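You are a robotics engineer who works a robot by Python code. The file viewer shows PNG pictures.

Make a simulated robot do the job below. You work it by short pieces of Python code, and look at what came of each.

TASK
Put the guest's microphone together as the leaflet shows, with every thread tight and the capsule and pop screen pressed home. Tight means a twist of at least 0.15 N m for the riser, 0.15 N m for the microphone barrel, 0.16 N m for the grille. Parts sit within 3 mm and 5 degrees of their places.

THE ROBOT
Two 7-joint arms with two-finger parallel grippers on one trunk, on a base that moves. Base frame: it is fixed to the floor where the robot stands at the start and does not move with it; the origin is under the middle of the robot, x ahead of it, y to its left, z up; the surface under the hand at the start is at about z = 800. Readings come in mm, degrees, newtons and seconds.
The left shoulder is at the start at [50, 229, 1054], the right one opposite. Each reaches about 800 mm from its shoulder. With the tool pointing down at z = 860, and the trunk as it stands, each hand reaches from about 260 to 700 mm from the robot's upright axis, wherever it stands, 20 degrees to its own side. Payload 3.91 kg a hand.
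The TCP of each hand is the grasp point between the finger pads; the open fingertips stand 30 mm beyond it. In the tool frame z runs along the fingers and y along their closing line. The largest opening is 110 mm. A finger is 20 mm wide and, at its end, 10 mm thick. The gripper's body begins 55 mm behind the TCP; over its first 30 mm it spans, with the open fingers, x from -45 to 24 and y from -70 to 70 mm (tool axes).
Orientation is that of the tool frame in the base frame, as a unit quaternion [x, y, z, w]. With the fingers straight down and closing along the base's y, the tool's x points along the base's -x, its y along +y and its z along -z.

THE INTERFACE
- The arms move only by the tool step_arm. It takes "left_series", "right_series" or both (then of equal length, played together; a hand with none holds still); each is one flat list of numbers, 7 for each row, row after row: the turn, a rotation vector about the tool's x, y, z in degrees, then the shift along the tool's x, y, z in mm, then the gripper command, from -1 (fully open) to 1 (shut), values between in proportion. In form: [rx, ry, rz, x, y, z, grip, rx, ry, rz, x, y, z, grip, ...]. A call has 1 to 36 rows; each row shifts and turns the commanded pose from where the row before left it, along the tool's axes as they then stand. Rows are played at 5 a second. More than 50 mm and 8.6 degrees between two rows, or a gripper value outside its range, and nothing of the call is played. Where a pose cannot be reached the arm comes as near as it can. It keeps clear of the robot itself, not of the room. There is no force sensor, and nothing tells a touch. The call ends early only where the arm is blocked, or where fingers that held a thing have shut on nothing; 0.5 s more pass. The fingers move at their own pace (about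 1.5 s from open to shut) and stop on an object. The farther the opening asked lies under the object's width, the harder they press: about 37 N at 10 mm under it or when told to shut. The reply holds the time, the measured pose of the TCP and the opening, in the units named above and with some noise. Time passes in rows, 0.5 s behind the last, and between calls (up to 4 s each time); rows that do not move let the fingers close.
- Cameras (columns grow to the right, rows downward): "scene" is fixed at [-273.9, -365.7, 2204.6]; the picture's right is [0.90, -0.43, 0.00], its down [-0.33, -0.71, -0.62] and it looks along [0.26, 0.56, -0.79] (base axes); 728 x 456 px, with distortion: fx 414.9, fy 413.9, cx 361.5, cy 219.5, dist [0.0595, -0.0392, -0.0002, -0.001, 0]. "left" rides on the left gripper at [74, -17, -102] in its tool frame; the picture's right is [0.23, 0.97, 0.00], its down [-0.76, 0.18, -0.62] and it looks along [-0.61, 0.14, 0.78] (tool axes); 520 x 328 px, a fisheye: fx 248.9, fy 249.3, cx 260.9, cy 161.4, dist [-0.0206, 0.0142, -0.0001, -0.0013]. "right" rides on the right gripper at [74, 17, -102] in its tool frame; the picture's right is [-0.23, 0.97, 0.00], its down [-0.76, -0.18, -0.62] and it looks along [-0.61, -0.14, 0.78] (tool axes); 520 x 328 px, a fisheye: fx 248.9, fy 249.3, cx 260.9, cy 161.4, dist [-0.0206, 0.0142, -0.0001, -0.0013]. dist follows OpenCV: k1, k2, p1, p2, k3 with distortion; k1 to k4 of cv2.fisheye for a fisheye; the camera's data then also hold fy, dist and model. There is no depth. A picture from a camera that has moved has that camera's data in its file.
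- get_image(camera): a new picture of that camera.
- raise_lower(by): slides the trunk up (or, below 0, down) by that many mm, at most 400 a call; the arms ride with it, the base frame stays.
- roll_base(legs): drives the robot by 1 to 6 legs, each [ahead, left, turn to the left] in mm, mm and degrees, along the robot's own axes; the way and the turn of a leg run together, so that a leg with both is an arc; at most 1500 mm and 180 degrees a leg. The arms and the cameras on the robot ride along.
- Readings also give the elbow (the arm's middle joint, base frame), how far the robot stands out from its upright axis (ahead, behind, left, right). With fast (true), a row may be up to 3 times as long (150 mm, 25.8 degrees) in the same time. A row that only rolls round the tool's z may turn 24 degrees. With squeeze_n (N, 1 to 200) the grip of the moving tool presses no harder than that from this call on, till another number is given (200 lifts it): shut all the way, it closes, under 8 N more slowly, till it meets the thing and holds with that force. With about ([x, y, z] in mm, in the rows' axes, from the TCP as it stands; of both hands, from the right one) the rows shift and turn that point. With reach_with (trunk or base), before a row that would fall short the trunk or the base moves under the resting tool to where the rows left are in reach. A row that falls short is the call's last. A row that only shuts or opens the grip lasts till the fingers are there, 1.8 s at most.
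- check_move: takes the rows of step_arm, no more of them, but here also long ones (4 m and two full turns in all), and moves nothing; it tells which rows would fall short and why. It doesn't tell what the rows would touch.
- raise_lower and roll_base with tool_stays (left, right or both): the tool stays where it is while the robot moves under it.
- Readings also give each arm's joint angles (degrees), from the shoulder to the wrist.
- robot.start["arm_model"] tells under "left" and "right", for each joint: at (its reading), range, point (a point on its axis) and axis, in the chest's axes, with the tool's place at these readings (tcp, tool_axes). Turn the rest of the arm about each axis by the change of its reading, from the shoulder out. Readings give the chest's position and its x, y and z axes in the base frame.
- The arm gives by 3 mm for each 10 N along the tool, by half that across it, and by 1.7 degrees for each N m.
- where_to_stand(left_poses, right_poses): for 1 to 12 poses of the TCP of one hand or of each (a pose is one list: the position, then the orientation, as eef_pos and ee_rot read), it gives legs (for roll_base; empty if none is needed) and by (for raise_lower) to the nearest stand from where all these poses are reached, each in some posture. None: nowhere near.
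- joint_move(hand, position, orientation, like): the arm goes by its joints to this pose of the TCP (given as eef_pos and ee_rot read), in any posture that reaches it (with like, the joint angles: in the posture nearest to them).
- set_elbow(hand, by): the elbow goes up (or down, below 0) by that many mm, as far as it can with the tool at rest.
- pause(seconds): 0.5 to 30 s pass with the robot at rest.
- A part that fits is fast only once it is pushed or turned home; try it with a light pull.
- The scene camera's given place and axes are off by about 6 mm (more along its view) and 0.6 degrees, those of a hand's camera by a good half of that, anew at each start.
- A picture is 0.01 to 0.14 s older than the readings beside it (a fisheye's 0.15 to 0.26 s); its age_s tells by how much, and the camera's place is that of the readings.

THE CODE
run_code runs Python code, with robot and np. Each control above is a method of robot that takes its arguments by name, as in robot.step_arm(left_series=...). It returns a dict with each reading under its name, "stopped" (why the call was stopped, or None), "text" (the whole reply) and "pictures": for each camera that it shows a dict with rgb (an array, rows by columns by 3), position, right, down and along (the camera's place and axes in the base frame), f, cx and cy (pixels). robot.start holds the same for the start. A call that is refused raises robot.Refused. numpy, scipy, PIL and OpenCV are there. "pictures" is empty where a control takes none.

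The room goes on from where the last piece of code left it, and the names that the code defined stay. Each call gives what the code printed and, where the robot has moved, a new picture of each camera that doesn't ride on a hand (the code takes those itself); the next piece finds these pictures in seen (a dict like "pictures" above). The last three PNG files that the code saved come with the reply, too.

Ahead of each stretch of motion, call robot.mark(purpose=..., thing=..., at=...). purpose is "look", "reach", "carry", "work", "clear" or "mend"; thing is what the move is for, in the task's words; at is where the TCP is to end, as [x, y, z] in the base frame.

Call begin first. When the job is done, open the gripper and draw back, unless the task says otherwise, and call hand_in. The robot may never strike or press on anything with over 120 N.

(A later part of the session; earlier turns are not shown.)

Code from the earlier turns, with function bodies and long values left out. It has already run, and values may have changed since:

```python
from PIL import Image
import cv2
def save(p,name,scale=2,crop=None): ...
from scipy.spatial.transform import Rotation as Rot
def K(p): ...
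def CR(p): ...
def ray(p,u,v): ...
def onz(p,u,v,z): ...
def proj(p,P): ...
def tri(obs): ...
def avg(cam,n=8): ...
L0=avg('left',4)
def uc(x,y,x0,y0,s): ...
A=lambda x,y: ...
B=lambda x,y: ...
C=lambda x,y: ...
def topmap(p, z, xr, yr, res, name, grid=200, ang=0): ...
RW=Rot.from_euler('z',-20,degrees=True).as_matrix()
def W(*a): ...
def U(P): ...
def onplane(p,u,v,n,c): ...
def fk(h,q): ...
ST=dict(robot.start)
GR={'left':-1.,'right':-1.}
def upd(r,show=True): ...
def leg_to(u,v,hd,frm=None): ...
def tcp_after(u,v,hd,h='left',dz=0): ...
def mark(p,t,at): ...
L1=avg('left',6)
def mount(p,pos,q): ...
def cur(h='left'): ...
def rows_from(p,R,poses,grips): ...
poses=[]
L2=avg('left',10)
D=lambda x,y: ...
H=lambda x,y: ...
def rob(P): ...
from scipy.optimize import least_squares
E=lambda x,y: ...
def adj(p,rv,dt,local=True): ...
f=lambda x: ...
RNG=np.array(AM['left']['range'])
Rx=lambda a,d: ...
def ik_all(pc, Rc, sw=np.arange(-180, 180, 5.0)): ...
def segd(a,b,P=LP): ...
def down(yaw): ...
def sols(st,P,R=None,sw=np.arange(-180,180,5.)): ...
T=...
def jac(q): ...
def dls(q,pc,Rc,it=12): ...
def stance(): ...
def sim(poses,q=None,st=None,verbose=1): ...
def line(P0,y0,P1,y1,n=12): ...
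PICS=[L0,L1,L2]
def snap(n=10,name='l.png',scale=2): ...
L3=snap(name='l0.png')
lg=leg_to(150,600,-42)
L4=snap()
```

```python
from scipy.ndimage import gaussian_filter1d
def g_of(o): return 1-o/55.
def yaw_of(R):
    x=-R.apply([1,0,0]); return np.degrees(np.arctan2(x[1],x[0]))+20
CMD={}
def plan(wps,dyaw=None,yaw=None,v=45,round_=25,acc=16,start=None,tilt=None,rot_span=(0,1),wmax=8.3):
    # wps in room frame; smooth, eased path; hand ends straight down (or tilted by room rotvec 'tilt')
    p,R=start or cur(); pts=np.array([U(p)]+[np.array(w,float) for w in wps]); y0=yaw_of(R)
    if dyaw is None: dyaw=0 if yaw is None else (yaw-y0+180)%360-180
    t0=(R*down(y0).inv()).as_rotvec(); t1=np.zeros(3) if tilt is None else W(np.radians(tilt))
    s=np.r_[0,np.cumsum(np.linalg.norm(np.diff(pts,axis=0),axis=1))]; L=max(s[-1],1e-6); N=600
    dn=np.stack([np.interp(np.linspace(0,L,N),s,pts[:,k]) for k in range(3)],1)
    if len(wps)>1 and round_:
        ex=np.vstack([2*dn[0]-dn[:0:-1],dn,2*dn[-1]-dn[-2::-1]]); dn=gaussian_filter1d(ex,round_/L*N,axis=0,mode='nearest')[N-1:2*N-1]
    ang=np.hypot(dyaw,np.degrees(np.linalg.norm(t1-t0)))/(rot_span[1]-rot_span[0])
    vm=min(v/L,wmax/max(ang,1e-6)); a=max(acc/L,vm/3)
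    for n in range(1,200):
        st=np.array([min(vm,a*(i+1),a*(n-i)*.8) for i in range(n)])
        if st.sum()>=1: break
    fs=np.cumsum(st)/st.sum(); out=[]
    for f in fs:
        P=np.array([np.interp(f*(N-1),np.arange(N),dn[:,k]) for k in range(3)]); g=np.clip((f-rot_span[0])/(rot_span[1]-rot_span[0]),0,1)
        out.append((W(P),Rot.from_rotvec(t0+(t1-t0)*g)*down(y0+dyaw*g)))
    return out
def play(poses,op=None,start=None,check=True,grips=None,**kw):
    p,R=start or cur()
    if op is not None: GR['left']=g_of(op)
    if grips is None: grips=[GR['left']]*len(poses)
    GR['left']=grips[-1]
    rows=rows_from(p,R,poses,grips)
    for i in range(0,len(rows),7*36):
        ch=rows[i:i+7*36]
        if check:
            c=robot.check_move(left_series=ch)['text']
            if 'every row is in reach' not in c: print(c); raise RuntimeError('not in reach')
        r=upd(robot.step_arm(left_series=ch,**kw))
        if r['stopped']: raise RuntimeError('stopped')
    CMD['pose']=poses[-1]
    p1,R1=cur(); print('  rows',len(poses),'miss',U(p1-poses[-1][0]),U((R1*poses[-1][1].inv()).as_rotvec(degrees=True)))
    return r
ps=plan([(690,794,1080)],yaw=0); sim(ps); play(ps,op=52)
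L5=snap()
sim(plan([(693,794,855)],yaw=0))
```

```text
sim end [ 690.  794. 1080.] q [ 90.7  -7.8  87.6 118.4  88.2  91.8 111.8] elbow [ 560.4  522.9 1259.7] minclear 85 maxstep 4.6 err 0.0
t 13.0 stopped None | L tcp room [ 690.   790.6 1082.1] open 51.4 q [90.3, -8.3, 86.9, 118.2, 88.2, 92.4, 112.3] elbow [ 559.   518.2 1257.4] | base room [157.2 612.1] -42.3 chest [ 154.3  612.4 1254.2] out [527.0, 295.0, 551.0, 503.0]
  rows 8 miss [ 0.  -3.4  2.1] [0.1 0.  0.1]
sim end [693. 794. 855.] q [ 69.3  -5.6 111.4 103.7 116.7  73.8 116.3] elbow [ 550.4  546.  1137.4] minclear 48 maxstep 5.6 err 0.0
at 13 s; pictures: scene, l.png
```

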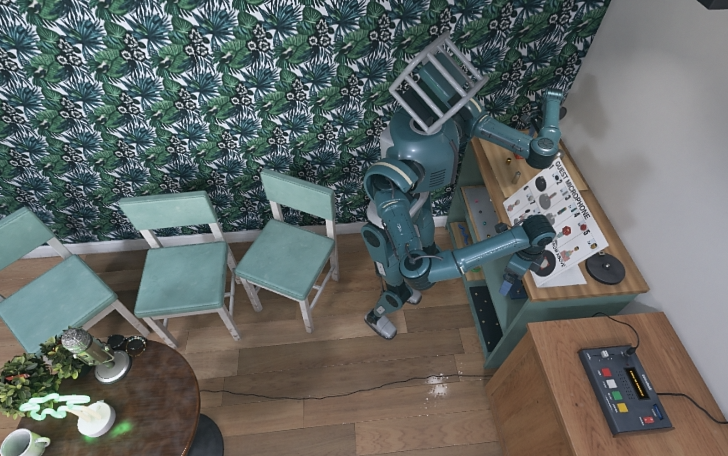

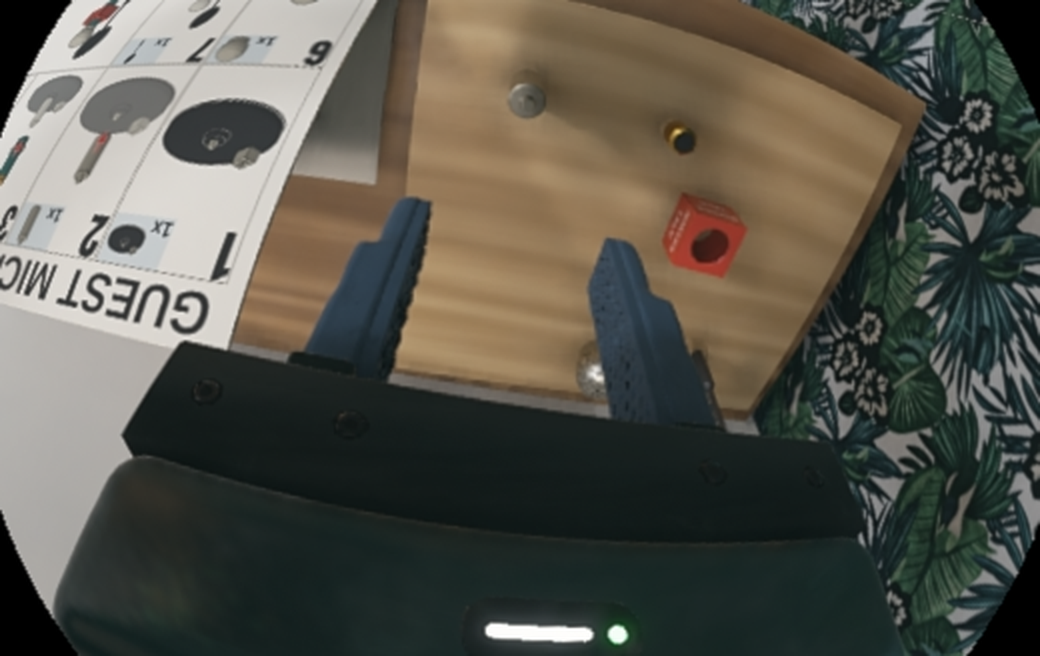

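```python
qs=[robot.get_image(camera='left')['pictures']['left'] for i in range(8)]
with np.printoptions(precision=4): print(np.array([np.r_[q['position'],q['along']] for q in qs])); print(mount(L5,ST['left_eef_pos'],ST['left_ee_rot']))
X,e=tri([(L1,*E(372,368)),(L5,*H(527,100))]); print(U(X),e)
X,e=tri([(L1,*E(43,105)),(L1,*E(43,105)),(L3,*H(0,0))]) if 0 else tri([(L2,*H(824,359)),(L3,*H(718,119)),(L5,*H(228,348))]); print(U(X),e)
X,e=tri([(L1,*E(607,301)),(L5,*H(684,143))]); print(U(X),e)
X,e=tri([(L4,*H(104,258)),(L3,*H(232,232))]); print(U(X),e)
print(U(onz(L4,*H(267,147),830)),U(onz(L4,*H(290,130),830)))
ps=plan([(693,794,935)],yaw=0); sim(ps); play(ps)
L6=snap()
with np.printoptions(precision=4): print(mount(L6,ST['left_eef_pos'],ST['left_ee_rot']))
```

```text
[[ 844.1     515.2    1184.1       0.618    -0.0718   -0.783 ]
 [ 844.1     515.2    1184.1       0.618    -0.0718   -0.783 ]
 [ 844.1     515.2    1184.1       0.618    -0.0718   -0.783 ]
 [ 844.1     515.2    1184.1       0.618    -0.0718   -0.783 ]
 [ 844.1     515.2    1184.1       0.618    -0.0718   -0.783 ]
 [ 844.1     515.2    1184.1       0.618    -0.0718   -0.783 ]
 [ 844.1     515.2    1184.1       0.618    -0.0718   -0.783 ]
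 [ 844.1     515.2    1184.1       0.618    -0.0718   -0.783 ]]
(array([  73.0929,  -17.4504, -102.0093]), array([[ 0.2269, -0.7627, -0.6057],
       [ 0.9739,  0.1773,  0.1415],
       [-0.0006, -0.622 ,  0.783 ]]))
[687.  791.4 870.1] [2.2, 2.2]
[ 755.5  686.7 1063.3] [3.1, 3.9, 6.4]
[692.7 910.2 843.9] [2.4, 2.4]
[ 755.5  264.8 1067.8] [1.1, 1.1]
[892.9 317.4 830. ] [894.5 365.7 830. ]
sim end [693. 794. 935.] q [ 76.9  -7.  104.1 112.1 108.2  80.8 114. ] elbow [ 555.6  532.1 1179. ] minclear 50 maxstep 5.5 err 0.0
t 14.7 stopped None | L tcp room [691.5 796.1 938. ] open 51.4 q [77.2, -6.7, 104.1, 112.7, 107.8, 80.8, 113.2] elbow [ 558.5  534.1 1181.6] | base room [157.2 612.1] -42.3 chest [ 154.1  612.3 1254.2] out [527.0, 295.0, 555.0, 503.0]
  rows 6 miss [-1.5  2.1  3. ] [ 0.2  0.  -0.1]
(array([  72.3052,  -15.2365, -102.1102]), array([[ 0.2269, -0.7623, -0.6061],
       [ 0.9739,  0.177 ,  0.142 ],
       [-0.001 , -0.6225,  0.7826]]))
at 15 s; pictures: scene, l.png
```

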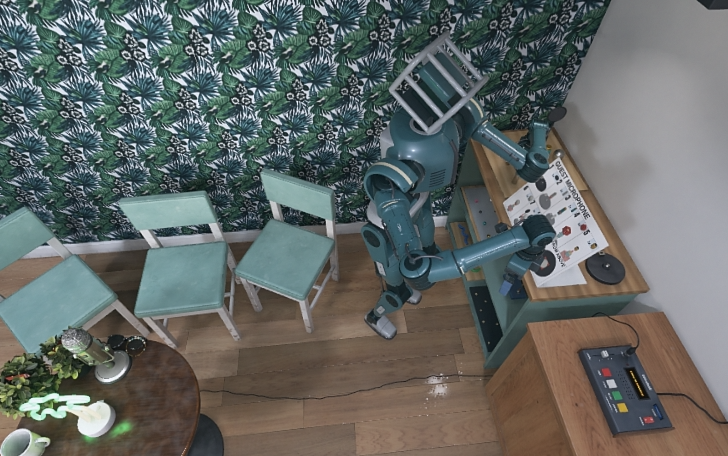

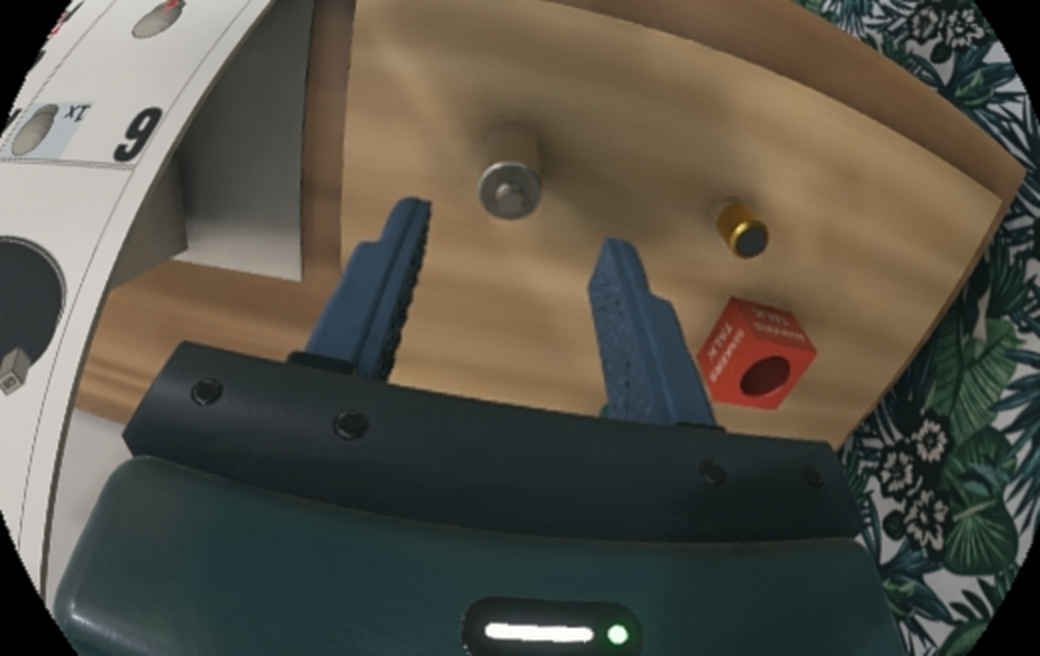

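```python
MR=np.array([[0.2268,-0.7622,-0.6063],[0.9739,0.1775,0.1412],[0,-0.6225,0.7826]]); u_,_,v_=np.linalg.svd(MR); MR=u_@v_; MT=np.array([73.6,-17.1,-102.3])
def tool(p): R=CR(p)@MR.T; return p['position']-R@MT,Rot.from_matrix(R)
for p in PICS: t,R=tool(p); print(U(t),np.round(yaw_of(R),2),U((R*down(yaw_of(R)).inv()).as_rotvec(degrees=True)).round(2).tolist())
def zoom(p,box,s,pts=(),name=None,gain=1,lines=(),gamma=1):
    a=(255*(np.asarray(p['rgb'],float)/255*gain).clip(0,1)**gamma).astype('uint8')
    im=np.array(Image.fromarray(a).crop(box).resize(((box[2]-box[0])*s,(box[3]-box[1])*s),Image.BICUBIC))
    T_=lambda q:(int(round((q[0]-box[0]+.5)*s-.5)),int(round((q[1]-box[1]+.5)*s-.5)))
    for q in pts: cv2.circle(im,T_(q),1,(255,255,0),-1)
    for l in lines: cv2.polylines(im,[np.array([T_(q) for q in l])],False,(0,255,0),1)
    if name: Image.fromarray(im).save(name)
    return im
def tp(p,X): t,R=tool(p); return t+R.apply(X)
def fing(p,o): return [tp(p,[[10,s*o/2,-20],[10,s*o/2,5],[10,s*o/2,30],[-10,s*o/2,30],[-10,s*o/2,5],[-10,s*o/2,-20]]) for s in (-1,1)]
zoom(L6,(140,50,380,220),6,name='l.png',gain=1.6,lines=[proj(L6,l) for l in fing(L6,51.4)])
zoom(L3,(80,70,420,230),4,name='l2.png',gain=1.6,lines=[proj(L3,l) for l in fing(L3,110.1)])
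```

```text
[ 133.   552.5 1090.9] 20.01 [0.01, -0.1, -0.0]
[ 538.9  542.2 1090.8] -25.55 [-0.06, -0.02, -0.0]
[ 614.3  542.7 1082.1] -27.72 [-0.5, -24.28, 2.09]
[ 613.5  542.2 1281.9] -27.75 [-0.48, -24.16, 2.07]
[ 779.3  729.5 1280.9] -44.38 [-7.41, -23.0, 2.07]
[ 690.4  790.3 1081.8] 0.08 [0.14, 0.06, -0.0]
[692.8 798.1 937.8] -0.14 [0.28, 0.05, -0.0]
at 15 s; pictures: l.png, l2.png
```

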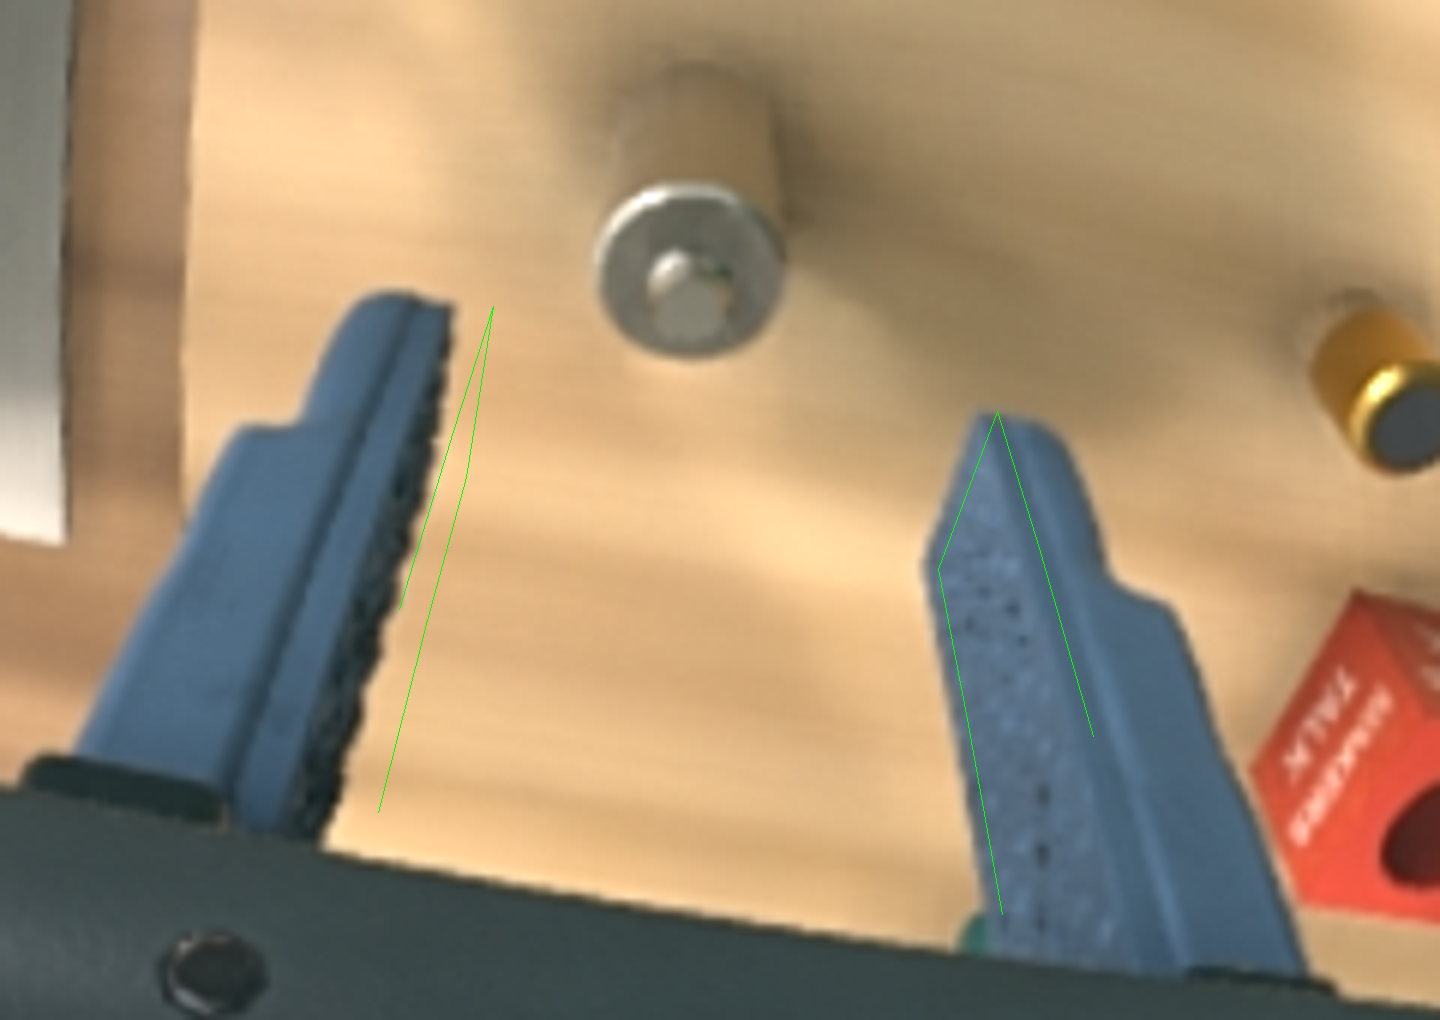

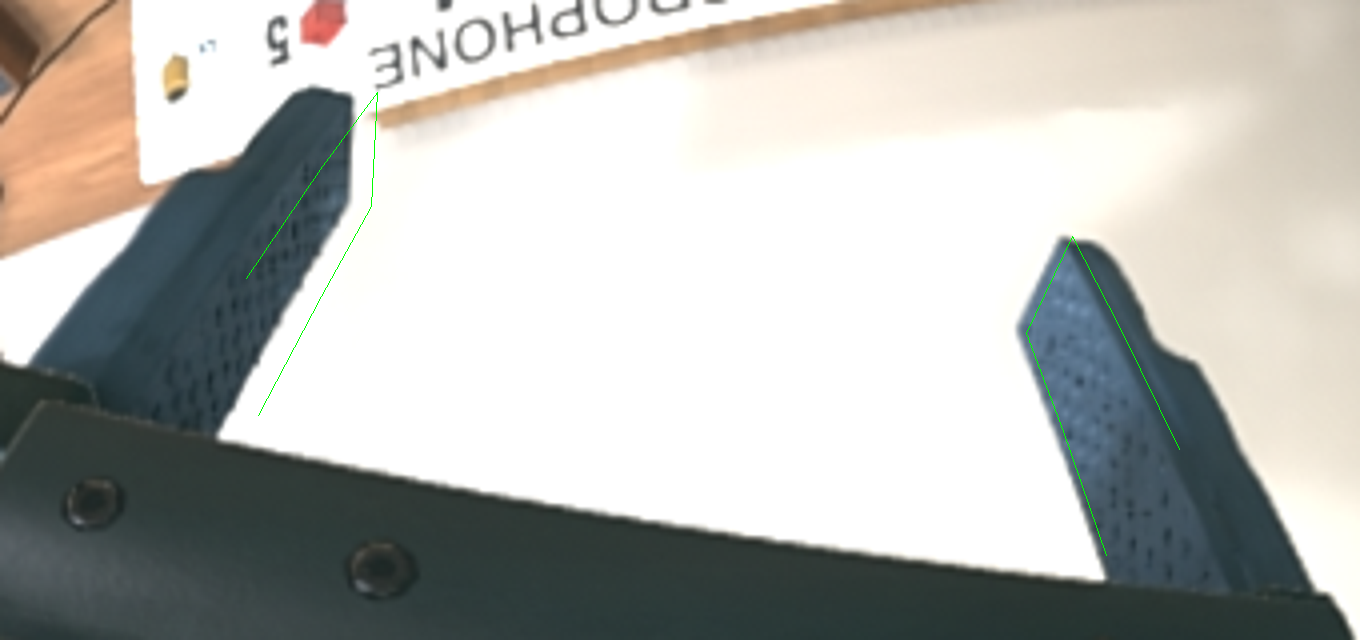

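```python
r=robot.get_image(camera='left'); print(r['text'],r['taken']); q=r['pictures']['left']; print(U(tool(q)[0]),q['age_s'])
print(robot.check_move(left_series=[0,0,0,0,0,0,GR['left']]))
def fkroom(q,st=None):
    st=st or stance(); return Rot.from_euler('z',st[2],degrees=True).apply(fk('left',q)[0])+[st[0],st[1],st[3]]
for qq in ([110.3, -11.5, 72.4, 103.2, 87.9, 97.0, 86.2],[90.3, -8.3, 86.9, 118.2, 88.2, 92.4, 112.3],[77.2, -6.7, 104.1, 112.7, 107.8, 80.8, 113.2]): print(fkroom(qq))
print(ST['text'])
L6b=avg('left',10)
a=cv2.cvtColor(L6['rgb'].astype('float32'),cv2.COLOR_RGB2GRAY)[0:95,20:500]; b=cv2.cvtColor(L6b['rgb'].astype('float32'),cv2.COLOR_RGB2GRAY)[0:95,20:500]
print(cv2.findTransformECC(a,b,np.eye(2,3,dtype='float32'),cv2.MOTION_TRANSLATION)[1][:,2].tolist())
```

```text
taken 
[692.8 798.1 937.8] 0.202
{'stopped': None, 'text': 'every row is in reach', 'every row is in reach': '', 'pictures': {}}
[ 778.   729.1 1280. ]
[ 689.9  791.5 1081.2]
[690.5 797.1 937.4]
t: 14.7
left_eef_pos: [922.1, 511.6, 938.0]
left_ee_rot: [0.175, 0.985, 0.002, 0.0]
left_opening: 51.4
left_joint angles: [77.2, -6.7, 104.1, 112.7, 107.8, 80.8, 113.2]
left_elbow: [707.5, 310.9, 1181.6]
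right_eef_pos: [363.3, -14.2, 1219.0]
right_ee_rot: [0.517, 0.856, -0.001, 0.0]
right_opening: 110.0
right_joint angles: [95.8, 44.4, -69.8, 91.0, -85.0, 114.1, -131.6]
right_elbow: [105.5, 69.4, 1284.9]
left joints allow a turn about the tool's z of: [300.0, -60.0]
trunk travel left (down, up): [-475.0, 28.0]
robot x, y, heading: [357.1, 521.4, -62.3]
stands out: [527.0, 295.0, 555.0, 503.0]
chest position: [354.2, 522.7, 1254.2]
chest axes: [[0.4658, -0.8849, 0.0], [0.8849, 0.4658, 0.0], [0.0, 0.0, 1.0]]
[0.0004869354597758502, -4.785585042554885e-05]
at 15 s; pictures: scene
```

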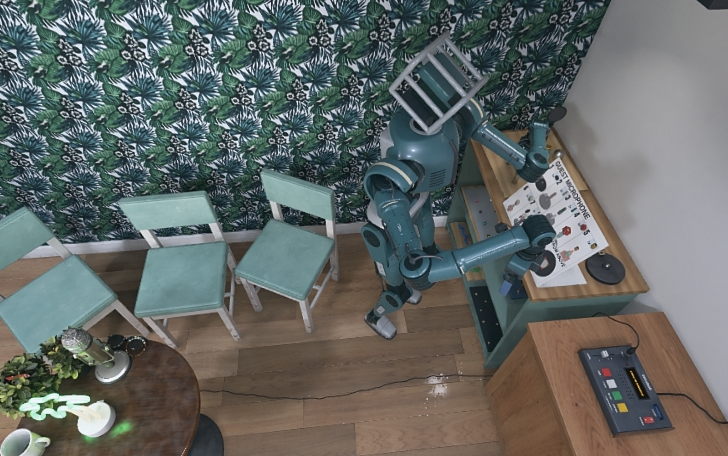

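```python
upd(robot.pause(seconds=0.5))
L6b=avg('left',10); t,R=tool(L6b); print(U(t),yaw_of(R),U((R*down(yaw_of(R)).inv()).as_rotvec(degrees=True)).round(2).tolist())
b=cv2.cvtColor(L6b['rgb'].astype('float32'),cv2.COLOR_RGB2GRAY)[0:95,20:500]
print(cv2.findTransformECC(a,b,np.eye(2,3,dtype='float32'),cv2.MOTION_TRANSLATION)[1][:,2].tolist())
save(L6b,'l.png',3); save(L5,'l2.png',3); save(L1,'l0.png',3)
```

```text
t 15.2 stopped None | L tcp room [691.6 796.1 938.4] open 51.4 q [77.2, -6.7, 104.0, 112.7, 107.8, 80.8, 113.1] elbow [ 558.5  534.1 1181.6] | base room [157.2 612.1] -42.3 chest [ 154.1  612.3 1254.2] out [527.0, 295.0, 555.0, 503.0]
[692.9 798.1 938.3] -0.14787898269695177 [0.27, 0.02, -0.0]
[0.37965384125709534, -0.07197742909193039]
at 15 s; pictures: scene, l.png, l2.png, l0.png
```

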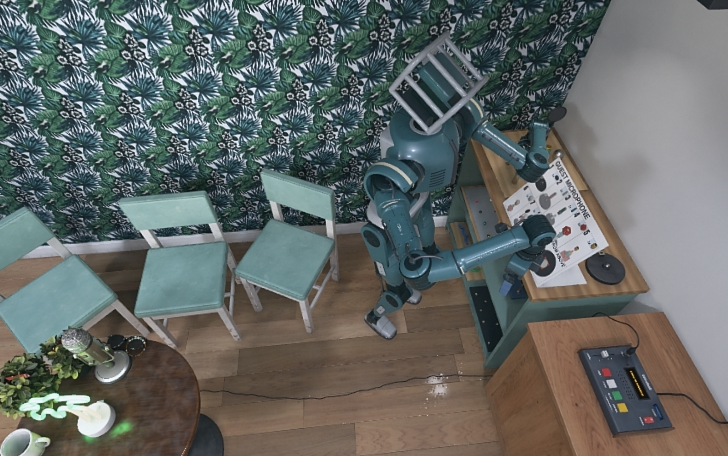

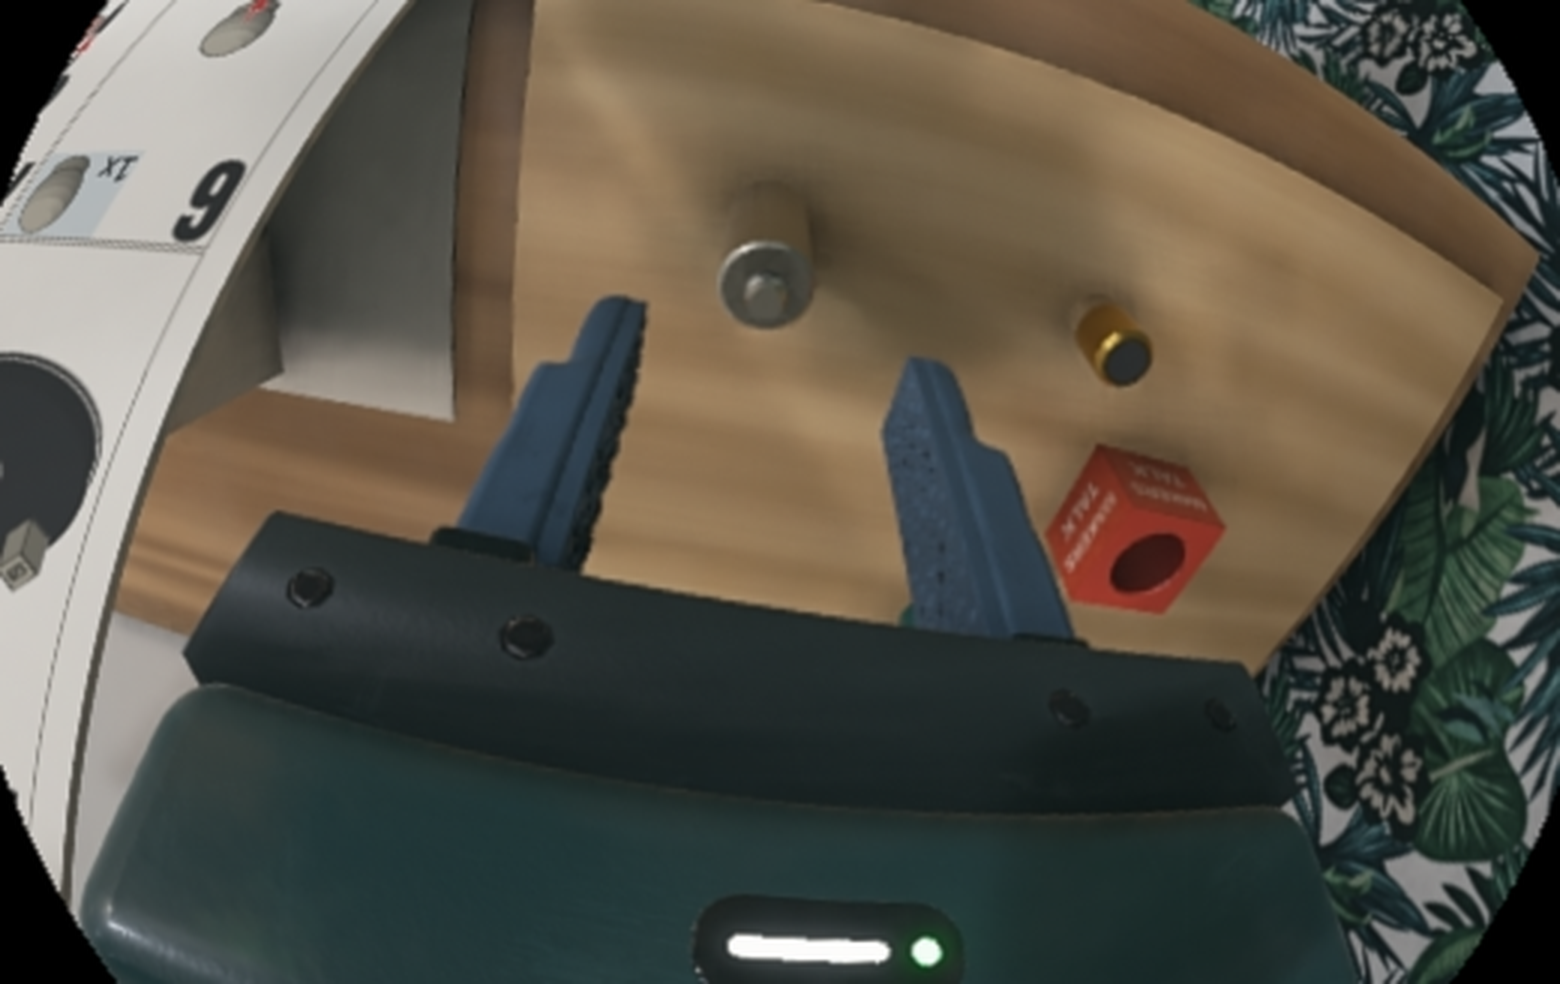

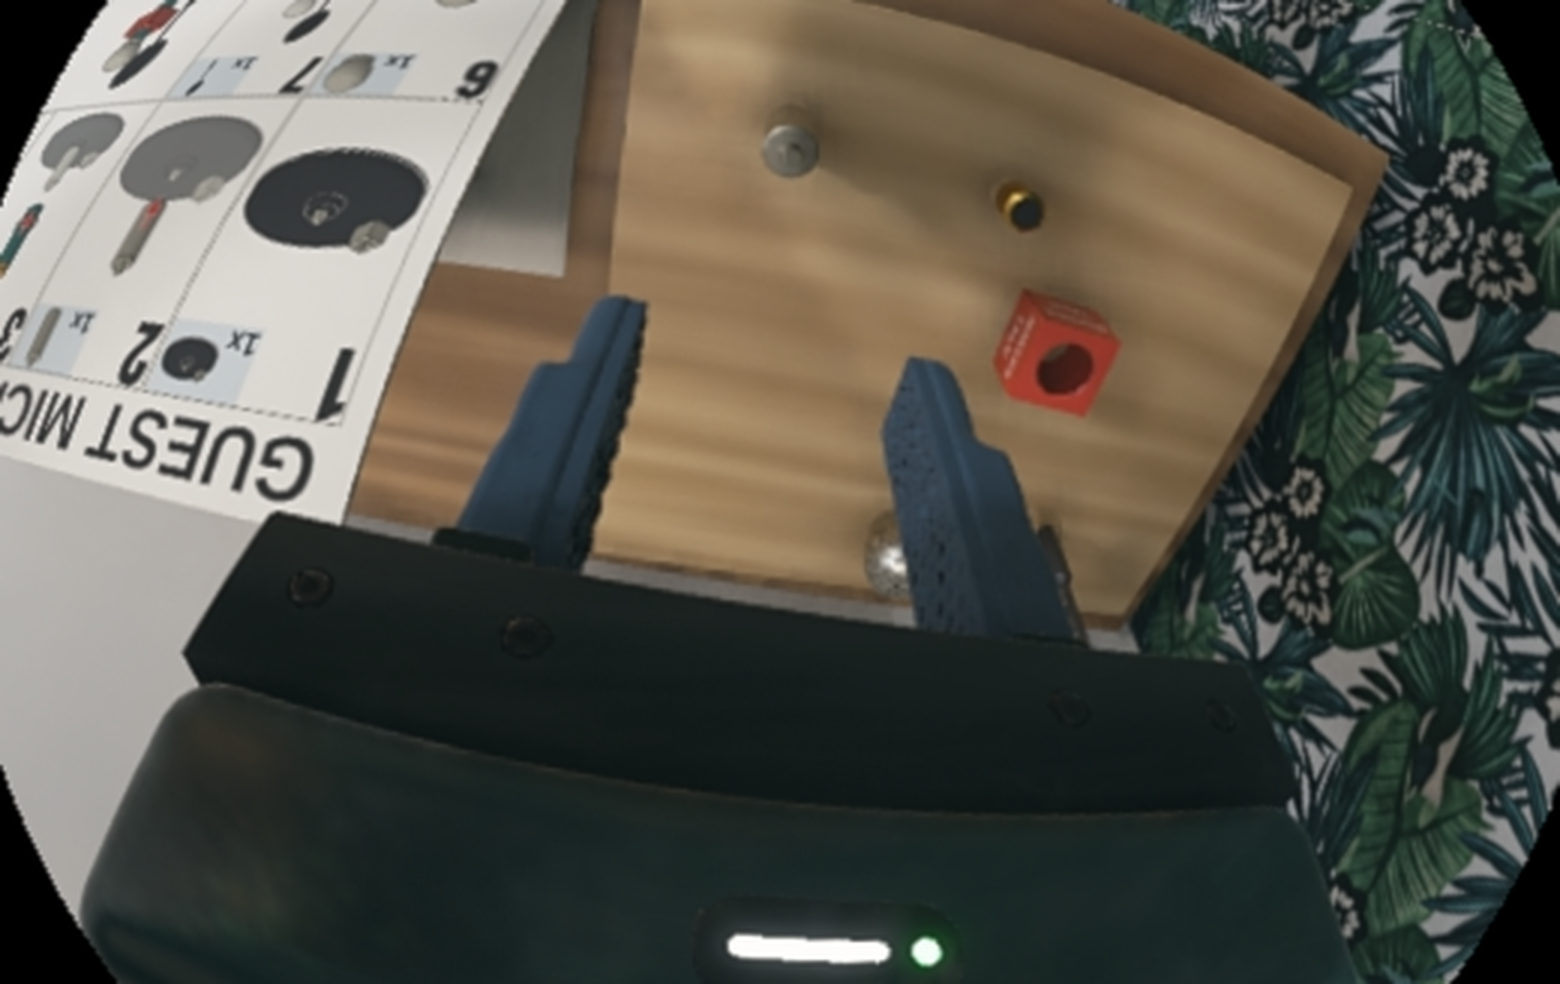

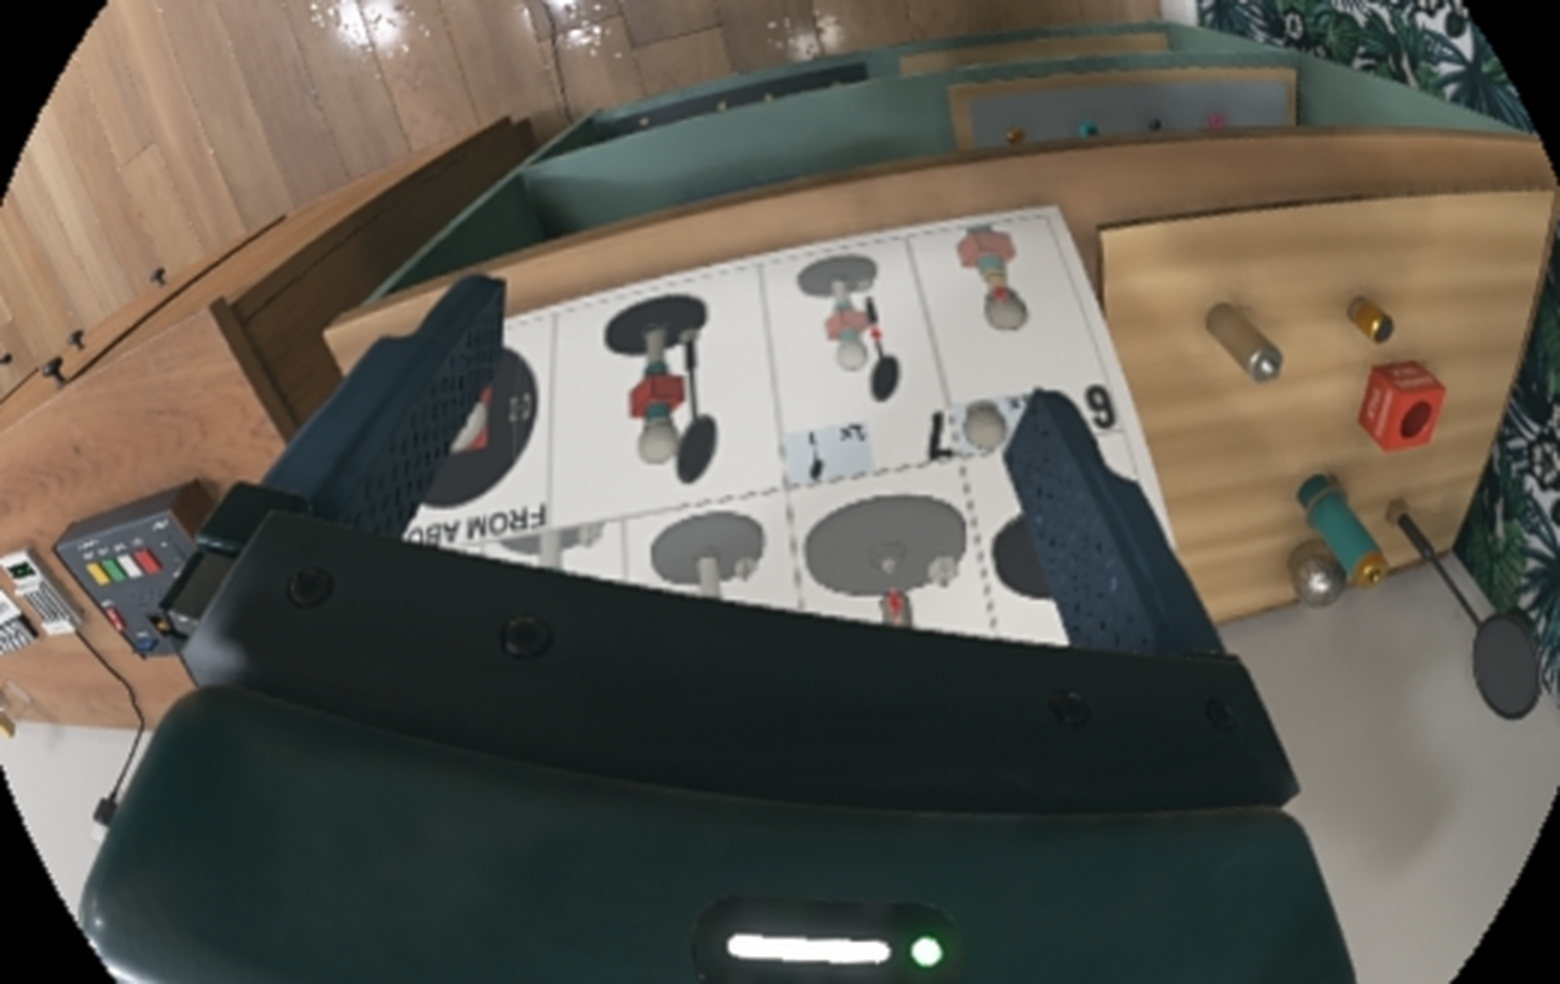

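```python
PICS[6]=L6b; L6=L6b
for p,o in zip(PICS,[110.1]*5+[51.4]*2): p['op']=o
def gmask(p):
    m=np.ones((328,520),'uint8')*255
    cv2.fillPoly(m,[np.array([(20,328),(25,285),(48,225),(50,195),(75,157),(100,160),(190,184),(300,202),(420,213),(440,265),(460,328)])],0)
    for s in (-1,1):
        X=[[x,s*(p['op']/2+y)-2,z] for x in(-13,13) for y,z in((-3,33),(14,33),(-3,-55),(22,-55),(20,0))]
        cv2.fillPoly(m,[cv2.convexHull(proj(p,tp(p,X)).astype('int32'))],0)
    if p.get('held'):
        r_,z_=p['held']; X=[[r_*np.cos(a),r_*np.sin(a)-2,z] for a in np.arange(0,6.3,.4) for z in(-30,z_)]
        cv2.fillPoly(m,[cv2.convexHull(proj(p,tp(p,X)).astype('int32'))],0)
    yy,xx=np.mgrid[:328,:520]; m[np.hypot(xx-260.9,yy-161.4)>258]=0
    return m
def rect(p,pl,res,pc=None):
    O,a,b,la,lb=pl; s,t=np.meshgrid(np.arange(0,la,res),np.arange(0,lb,res))
    P=(np.array(O)+s.ravel()[:,None]*a+t.ravel()[:,None]*b)@RW.T; uv=proj(pc or p,P).reshape(s.shape+(2,)).astype('float32')
    g=cv2.cvtColor(p['rgb'].astype('float32'),cv2.COLOR_RGB2GRAY)
    return cv2.remap(g,uv[...,0],uv[...,1],cv2.INTER_CUBIC),cv2.remap(gmask(p),uv[...,0],uv[...,1],cv2.INTER_NEAREST),uv
def match(idx,pl,res,hw,sr,thr=.88,cams=None,nf=60,blur=1.0):
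    R_={i:rect(PICS[i],pl,res,cams[i] if cams else None) for i in idx}; tr=[]; used=None
    G={i:cv2.GaussianBlur(R_[i][0],(0,0),blur) for i in idx}
    M={i:cv2.erode(R_[i][1],np.ones((2*hw+3,2*hw+3),'uint8')) for i in idx}
    for i in idx:
        m=M[i].copy(); e=hw+sr+1; m[:e]=0;m[-e:]=0;m[:,:e]=0;m[:,-e:]=0
        if used is None: used=np.zeros_like(m)
        m[used>0]=0
        fs=cv2.goodFeaturesToTrack(G[i],nf,.05,hw,mask=m,blockSize=7)
        for x,y in ([] if fs is None else fs[:,0].astype(int)):
            ob=[(i,*R_[i][2][y,x])]
            for j in idx:
                if j==i or not M[j][y,x]: continue
                c=cv2.matchTemplate(G[j][y-hw-sr:y+hw+sr+1,x-hw-sr:x+hw+sr+1],G[i][y-hw:y+hw+1,x-hw:x+hw+1],cv2.TM_CCOEFF_NORMED)
                ky,kx=np.unravel_index(c.argmax(),c.shape)
                if c.max()<thr or not(0<kx<2*sr and 0<ky<2*sr): continue
                n=c[ky-1:ky+2,kx-1:kx+2]; g=np.array([n[1,2]-n[1,0],n[2,1]-n[0,1]])/2; hxy=(n[2,2]+n[0,0]-n[0,2]-n[2,0])/4
                Hh=np.array([[n[1,2]+n[1,0]-2*n[1,1],hxy],[hxy,n[2,1]+n[0,1]-2*n[1,1]]]); d=-np.linalg.solve(Hh,g)
                if abs(d).max()>1 or not M[j][y+ky-sr,x+kx-sr]: continue
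                q=(float(x+kx-sr+d[0]),float(y+ky-sr+d[1]))
                ob.append((j,*[cv2.getRectSubPix(np.ascontiguousarray(R_[j][2][...,k]),(1,1),q)[0,0] for k in(0,1)]))
            if len(ob)>1: tr.append(ob); cv2.circle(used,(int(x),int(y)),hw,255,-1)
    return tr
lb_=np.array([146,0,262.]); lb_/=np.linalg.norm(lb_)
PL_LEAF=(np.array([610,240,803.])-25*lb_,np.array([0,1.,0]),lb_,470,350)
PL_WALL=(np.array([0,1175,0.]),np.array([1.,0,0]),np.array([0,0,1.]),1100,1300)
t1=match([2,5,1,6,3,4],PL_LEAF,1.,11,13,blur=1.3); print(len(t1),np.bincount([o[0] for t in t1 for o in t]))
t2=match([6,5,0,1,2,3],PL_WALL,3.,12,12,thr=.8); print(len(t2),np.bincount([o[0] for t in t2 for o in t]))
F1=lambda x,y:uc(x,y,140,50,6); F2=lambda x,y:uc(x,y,80,70,4)
FT=[(51.4,-1,1,F1(455,305)),(51.4,1,1,F1(979,414)),(51.4,1,-1,F1(922,566)),(110.1,-1,1,F2(353,95)),(110.1,-1,-1,F2(350,204)),(110.1,1,1,F2(1062,237)),(110.1,1,-1,F2(1017,329))]
NOM=dict(L6); NOM.update(position=MT,right=MR[:,0],down=MR[:,1],along=MR[:,2])
from scipy.sparse import lil_matrix
def camof(p,m,d=np.zeros(6)):
    t,R=tool(p); R=Rot.from_rotvec(np.radians(d[:3]))*R; t=t+d[3:]; c=adj(NOM,m[:3],m[3:6]); q=dict(p)
    q['position']=t+R.apply(c['position']); q['right'],q['down'],q['along']=R.apply([c['right'],c['down'],c['along']]); q['tool']=(t,R); return q
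def bundle(tracks,m0=np.zeros(8)):
    n=len(PICS); cams=[camof(p,m0) for p in PICS]
    X0=np.array([tri([(cams[i],u,v) for i,u,v in t])[0] for t in tracks]); ob=np.array([(k,*o) for k,t in enumerate(tracks) for o in t],float); ki=ob[:,0].astype(int); ii=ob[:,1].astype(int)
    def f(x):
        m=x[:8]; d=x[8:8+6*n].reshape(n,6); X=x[8+6*n:].reshape(-1,3); r=np.zeros((len(ob),2))
        for i in set(ii): r[ii==i]=proj(camof(PICS[i],m,d[i]),X[ki[ii==i]])-ob[ii==i,2:]
        c=adj(NOM,m[:3],m[3:6]); rf=proj(c,[[sx*10,s*(o/2+m[6]),30+m[7]] for o,s,sx,q in FT])-np.array([q for *_,q in FT])
        return np.r_[r.ravel()/.3,rf.ravel()/.5,m/[.4,.4,.4,3,3,4,1,1],(d/[.06,.06,.06,.8,.8,.8]).ravel()]
    x0=np.r_[m0,np.zeros(6*n),X0.ravel()]; S=lil_matrix((len(f(x0)),len(x0)),dtype=int)
    for j in range(len(ob)): S[2*j:2*j+2,:6]=1; S[2*j:2*j+2,8+6*ii[j]:14+6*ii[j]]=1; S[2*j:2*j+2,8+6*n+3*ki[j]:11+6*n+3*ki[j]]=1
    b=2*len(ob); S[b:b+2*len(FT),:8]=1; b+=2*len(FT)
    for j in range(8+6*n): S[b+j,j]=1
    from scipy.optimize._numdiff import approx_derivative
    x=x0.copy()
    for it in range(12):
        r=f(x); J=approx_derivative(f,x,method='2-point',abs_step=1e-4,sparsity=S).toarray(); w=np.ones(len(r)); w[:2*len(ob)]=1/np.sqrt(1+(r[:2*len(ob)]/(20 if it<2 else 1.5))**2)
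        Jw=J*w[:,None]; Hs=Jw.T@Jw+1e-6*np.eye(len(x)); x-=np.linalg.solve(Hs,Jw.T@(r*w))
    r=f(x)
    with np.printoptions(precision=2): print('mount',x[:8],'sd',np.sqrt(np.diag(np.linalg.inv(Hs))[:8]),'med px',np.median(abs(r[:2*len(ob)]))*.3,'fing',r[2*len(ob):2*len(ob)+2*len(FT)]*.5); print(x[8:8+6*n].reshape(n,6))
    return x[:8],x[8:8+6*n].reshape(n,6),x[8+6*n:].reshape(-1,3)
MM,DD,XX=bundle(t1+t2)
print(np.median(U(XX[len(t1):])[:,1]))
CAM=[camof(p,MM,d) for p,d in zip(PICS,DD)]
for c in CAM: print(U(c['tool'][0]))
```

```text
153 [  0  41  89 102  84  57   7]
26 [ 3 18  9  5  0 11 12]
mount [ 0.02  0.08  0.06  2.58  0.88 -3.05  1.8  -0.4 ] sd [0.09 0.11 0.08 0.35 0.55 0.99 0.28 0.88] med px 0.04509843399239344 fing [-0.45  0.    0.39 -0.08  0.41  0.35  0.6  -0.58  0.21  0.17 -0.53 -0.19
 -0.58  0.68]
[[-0.02  0.01 -0.01 -0.05 -0.18 -0.14]
 [ 0.06 -0.02  0.01  0.18  1.17 -0.88]
 [ 0.1   0.03  0.02 -1.15 -0.75 -1.54]
 [-0.02 -0.    0.06  0.34  0.23 -0.86]
 [-0.11  0.04  0.05  0.49  0.51  0.29]
 [-0.07 -0.06 -0.37  1.85 -1.56  2.74]
 [ 0.01  0.02  0.25 -1.66  0.58  0.4 ]]
1171.6448228254158
[ 133.   552.3 1090.8]
[ 538.7  543.4 1090. ]
[ 613.5  541.6 1080.6]
[ 613.7  542.5 1281. ]
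[ 779.6  730.2 1281.2]
[ 692.7  789.4 1084.5]
[691.2 798.1 938.7]
at 15 s; pictures: none, as the robot has not moved
```

```python
from scipy.ndimage import map_coordinates
def circ(c,r,a=np.arange(0,361,6.)): a=np.radians(a); return (np.array(c,float)+r*np.stack([np.cos(a),np.sin(a),0*a],1))@RW.T
def edges(cam,uv,nrm,sr=2.5,sign=0):
    s=np.arange(-sr-1,sr+1.01,.1); P=uv[:,None]+s[None,:,None]*nrm[:,None]
    I=np.stack([map_coordinates(cam['rgb'][...,k],[P[...,1],P[...,0]],order=3) for k in range(3)],-1)
    d=I[:,15:-5]-I[:,5:-15]; g=np.linalg.norm(d,axis=-1) if not sign else sign*d.sum(-1); k=g.argmax(1)
    return uv+s[10:-10][k][:,None]*nrm,(k>0)&(k<g.shape[1]-1),g.max(1)
def fitcurve(curves,x0,free,sr=(3,2,1.5)):
    # curves: list of (cam, fn(x)->3D points in base frame[, sign])
    x=np.array(x0,float); free=list(free)
    for s in sr:
        E_=[]
        for cv_ in curves:
            cam,fn=cv_[:2]; uv=proj(cam,fn(x)); t=np.gradient(uv,axis=0); n=np.stack([t[:,1],-t[:,0]],1); n/=np.linalg.norm(n,axis=1)[:,None]
            e,ok,g=edges(cam,uv,n,s); E_.append((e,n,ok&(g>2)))
        def f(y):
            z=x.copy(); z[free]=y; return np.concatenate([(((proj(c[0],c[1](z))-e)*n).sum(1))[ok] for c,(e,n,ok) in zip(curves,E_)])
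        r=least_squares(f,x[free],loss='cauchy',f_scale=.3); x[free]=r.x
    print('fit',x.round(2).tolist(),'n',len(r.fun),'med',round(float(np.median(abs(r.fun))),2)); return x
X,e=tri([(CAM[1],*E(370,368)),(CAM[6],*F1(692,270)),(CAM[2],*uc(406,144,360,0,6))]); print(U(X),e)
xr=fitcurve([(CAM[i],lambda x:circ(x[:3],x[3])) for i in (6,1,2)],[*U(X),12],range(4))
xr6=fitcurve([(CAM[6],lambda x:circ(x[:3],x[3]))],xr,[0,1,3])
T3=lambda x,y:uc(x,y,0,0,3)
X,e=tri([(CAM[6],*T3(1502,298)),(CAM[5],*T3(1352,189)),(CAM[1],*T3(1553,191))]); print('board corner',U(X),e)
X,e=tri([(CAM[6],*T3(1100,444)),(CAM[5],*T3(1025,290)),(CAM[1],*E(586,374)),(CAM[2],*uc(619,194,360,0,6))]); print('cube foot',U(X),e)
X,e=tri([(CAM[6],*T3(1127,362)),(CAM[1],*E(607,302)),(CAM[2],*uc(663,122,360,0,6))]); print('caps',U(X),e)
ims=[]
for i,box in ((6,(220,50,290,120)),(1,(385,85,455,155))):
    ims.append(zoom(CAM[i],box,10,gain=1.4,lines=[proj(CAM[i],circ([*xr6[:2],z],r)) for z,r in((xr[2],xr6[3]),(806,xr6[3]),(xr[2]+7,4.7))]))
Image.fromarray(np.hstack(ims)).save('l.png')
```

```text
[689.9 796.  870.2] [0.3, 1.0, 1.2]
fit [689.09, 796.5, 872.34, 11.25] n 169 med 0.29
fit [688.99, 796.59, 872.34, 11.28] n 54 med 0.13
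board corner [ 606.2 1127.1  817.8] [0.5, 1.8, 1.4]
cube foot [743.9 942.6 815.3] [1.6, 1.9, 0.9, 2.2]
caps [697.7 919.8 840.6] [1.5, 0.4, 1.2]
at 15 s; pictures: l.png
```

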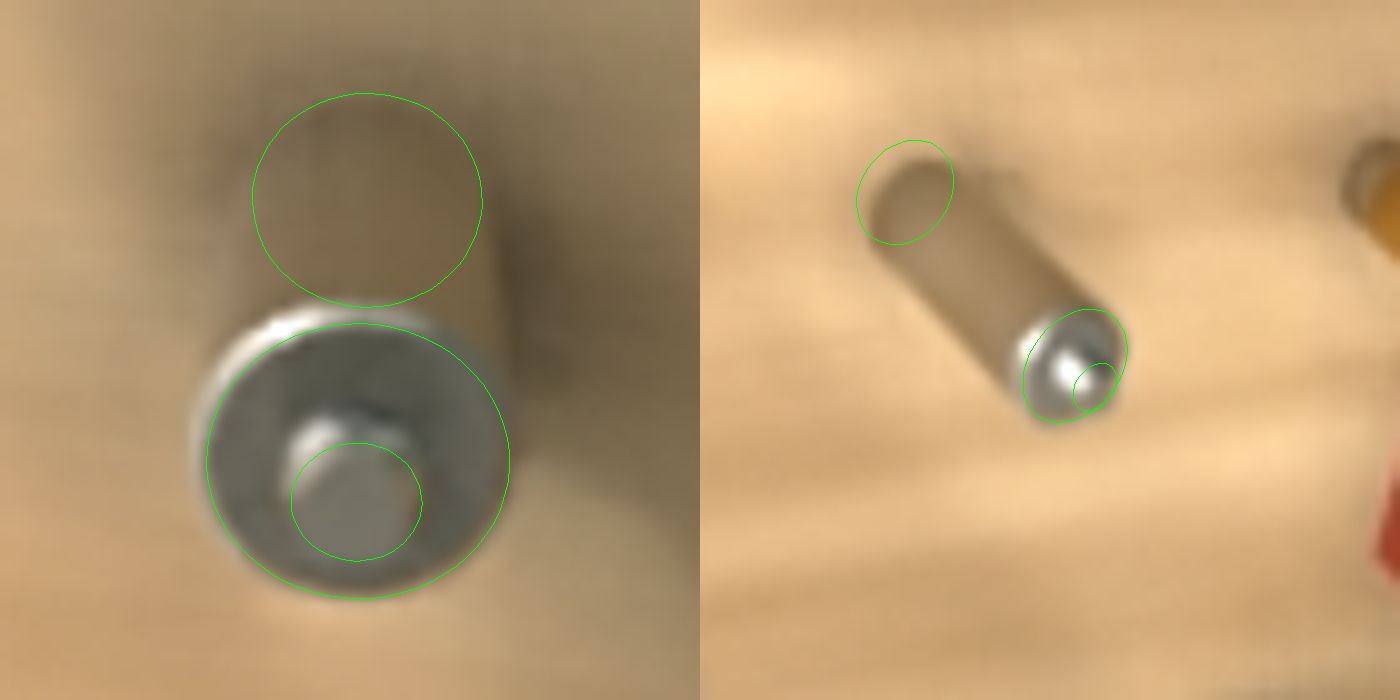

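```python
def look(n=10,name='l.png',held=None,scale=2,wait=True):
    if wait: upd(robot.pause(seconds=0.5),False)
    p=snap(n,name,scale); p['op']=ST['left_opening']; p['held']=held; p['eef']=U(ST['left_eef_pos']); p['fk']=fkroom(ST['left_joint angles']); c=camof(p,MM); CAM.append(c)
    t,R=c['tool']; print('pic',len(PICS)-1,'tool',U(t),'yaw',round(yaw_of(R),2),'tilt',U((R*down(yaw_of(R)).inv()).as_rotvec(degrees=True)).round(2).tolist()[:2],'eef',p['eef'],'fk',p['fk'],'op',p['op']); return c
st=CAM[6]['tool']
mark('reach','riser',W(688.9,796.4,868))
ps=plan([(688.9,796.4,884)],start=st,v=25,acc=10); sim(ps); play(ps,start=st)
c=look()
x7=fitcurve([(c,lambda x:circ(x[:3],x[3]))],xr6,[0,1,3],sr=(4,2,1.5))
zoom(c,(190,60,330,190),8,name='l2.png',gain=1.4,lines=[proj(c,circ([*x7[:2],z],r)) for z,r in((xr[2],x7[3]),(813,12),(xr[2]+7,4.7))])
```

```text
sim end [688.9 796.4 884. ] q [ 72.2  -6.1 109.5 108.  114.1  76.3 114.5] elbow [ 552.8  540.3 1153.1] minclear 50 maxstep 2.0 err 0.0
t 16.4 stopped None | L tcp room [691.1 794.5 881.9] open 51.4 q [72.2, -5.8, 109.9, 107.3, 114.1, 76.0, 114.3] elbow [ 552.7  538.5 1153.2] | base room [157.2 612.1] -42.3 chest [ 154.1  612.3 1254.2] out [527.0, 295.0, 554.0, 503.0]
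  rows 5 miss [ 2.2 -1.9 -2.1] [-0.2  0.1 -0.4]
pic 7 tool [691.7 795.4 881.7] yaw -0.17 tilt [-0.19, -0.01] eef [691.  794.6 882.2] fk [689.6 795.8 881.1] op 51.4
fit [690.57, 795.91, 872.34, 11.3] n 55 med 0.19
at 17 s; pictures: scene, l.png, l2.png
```

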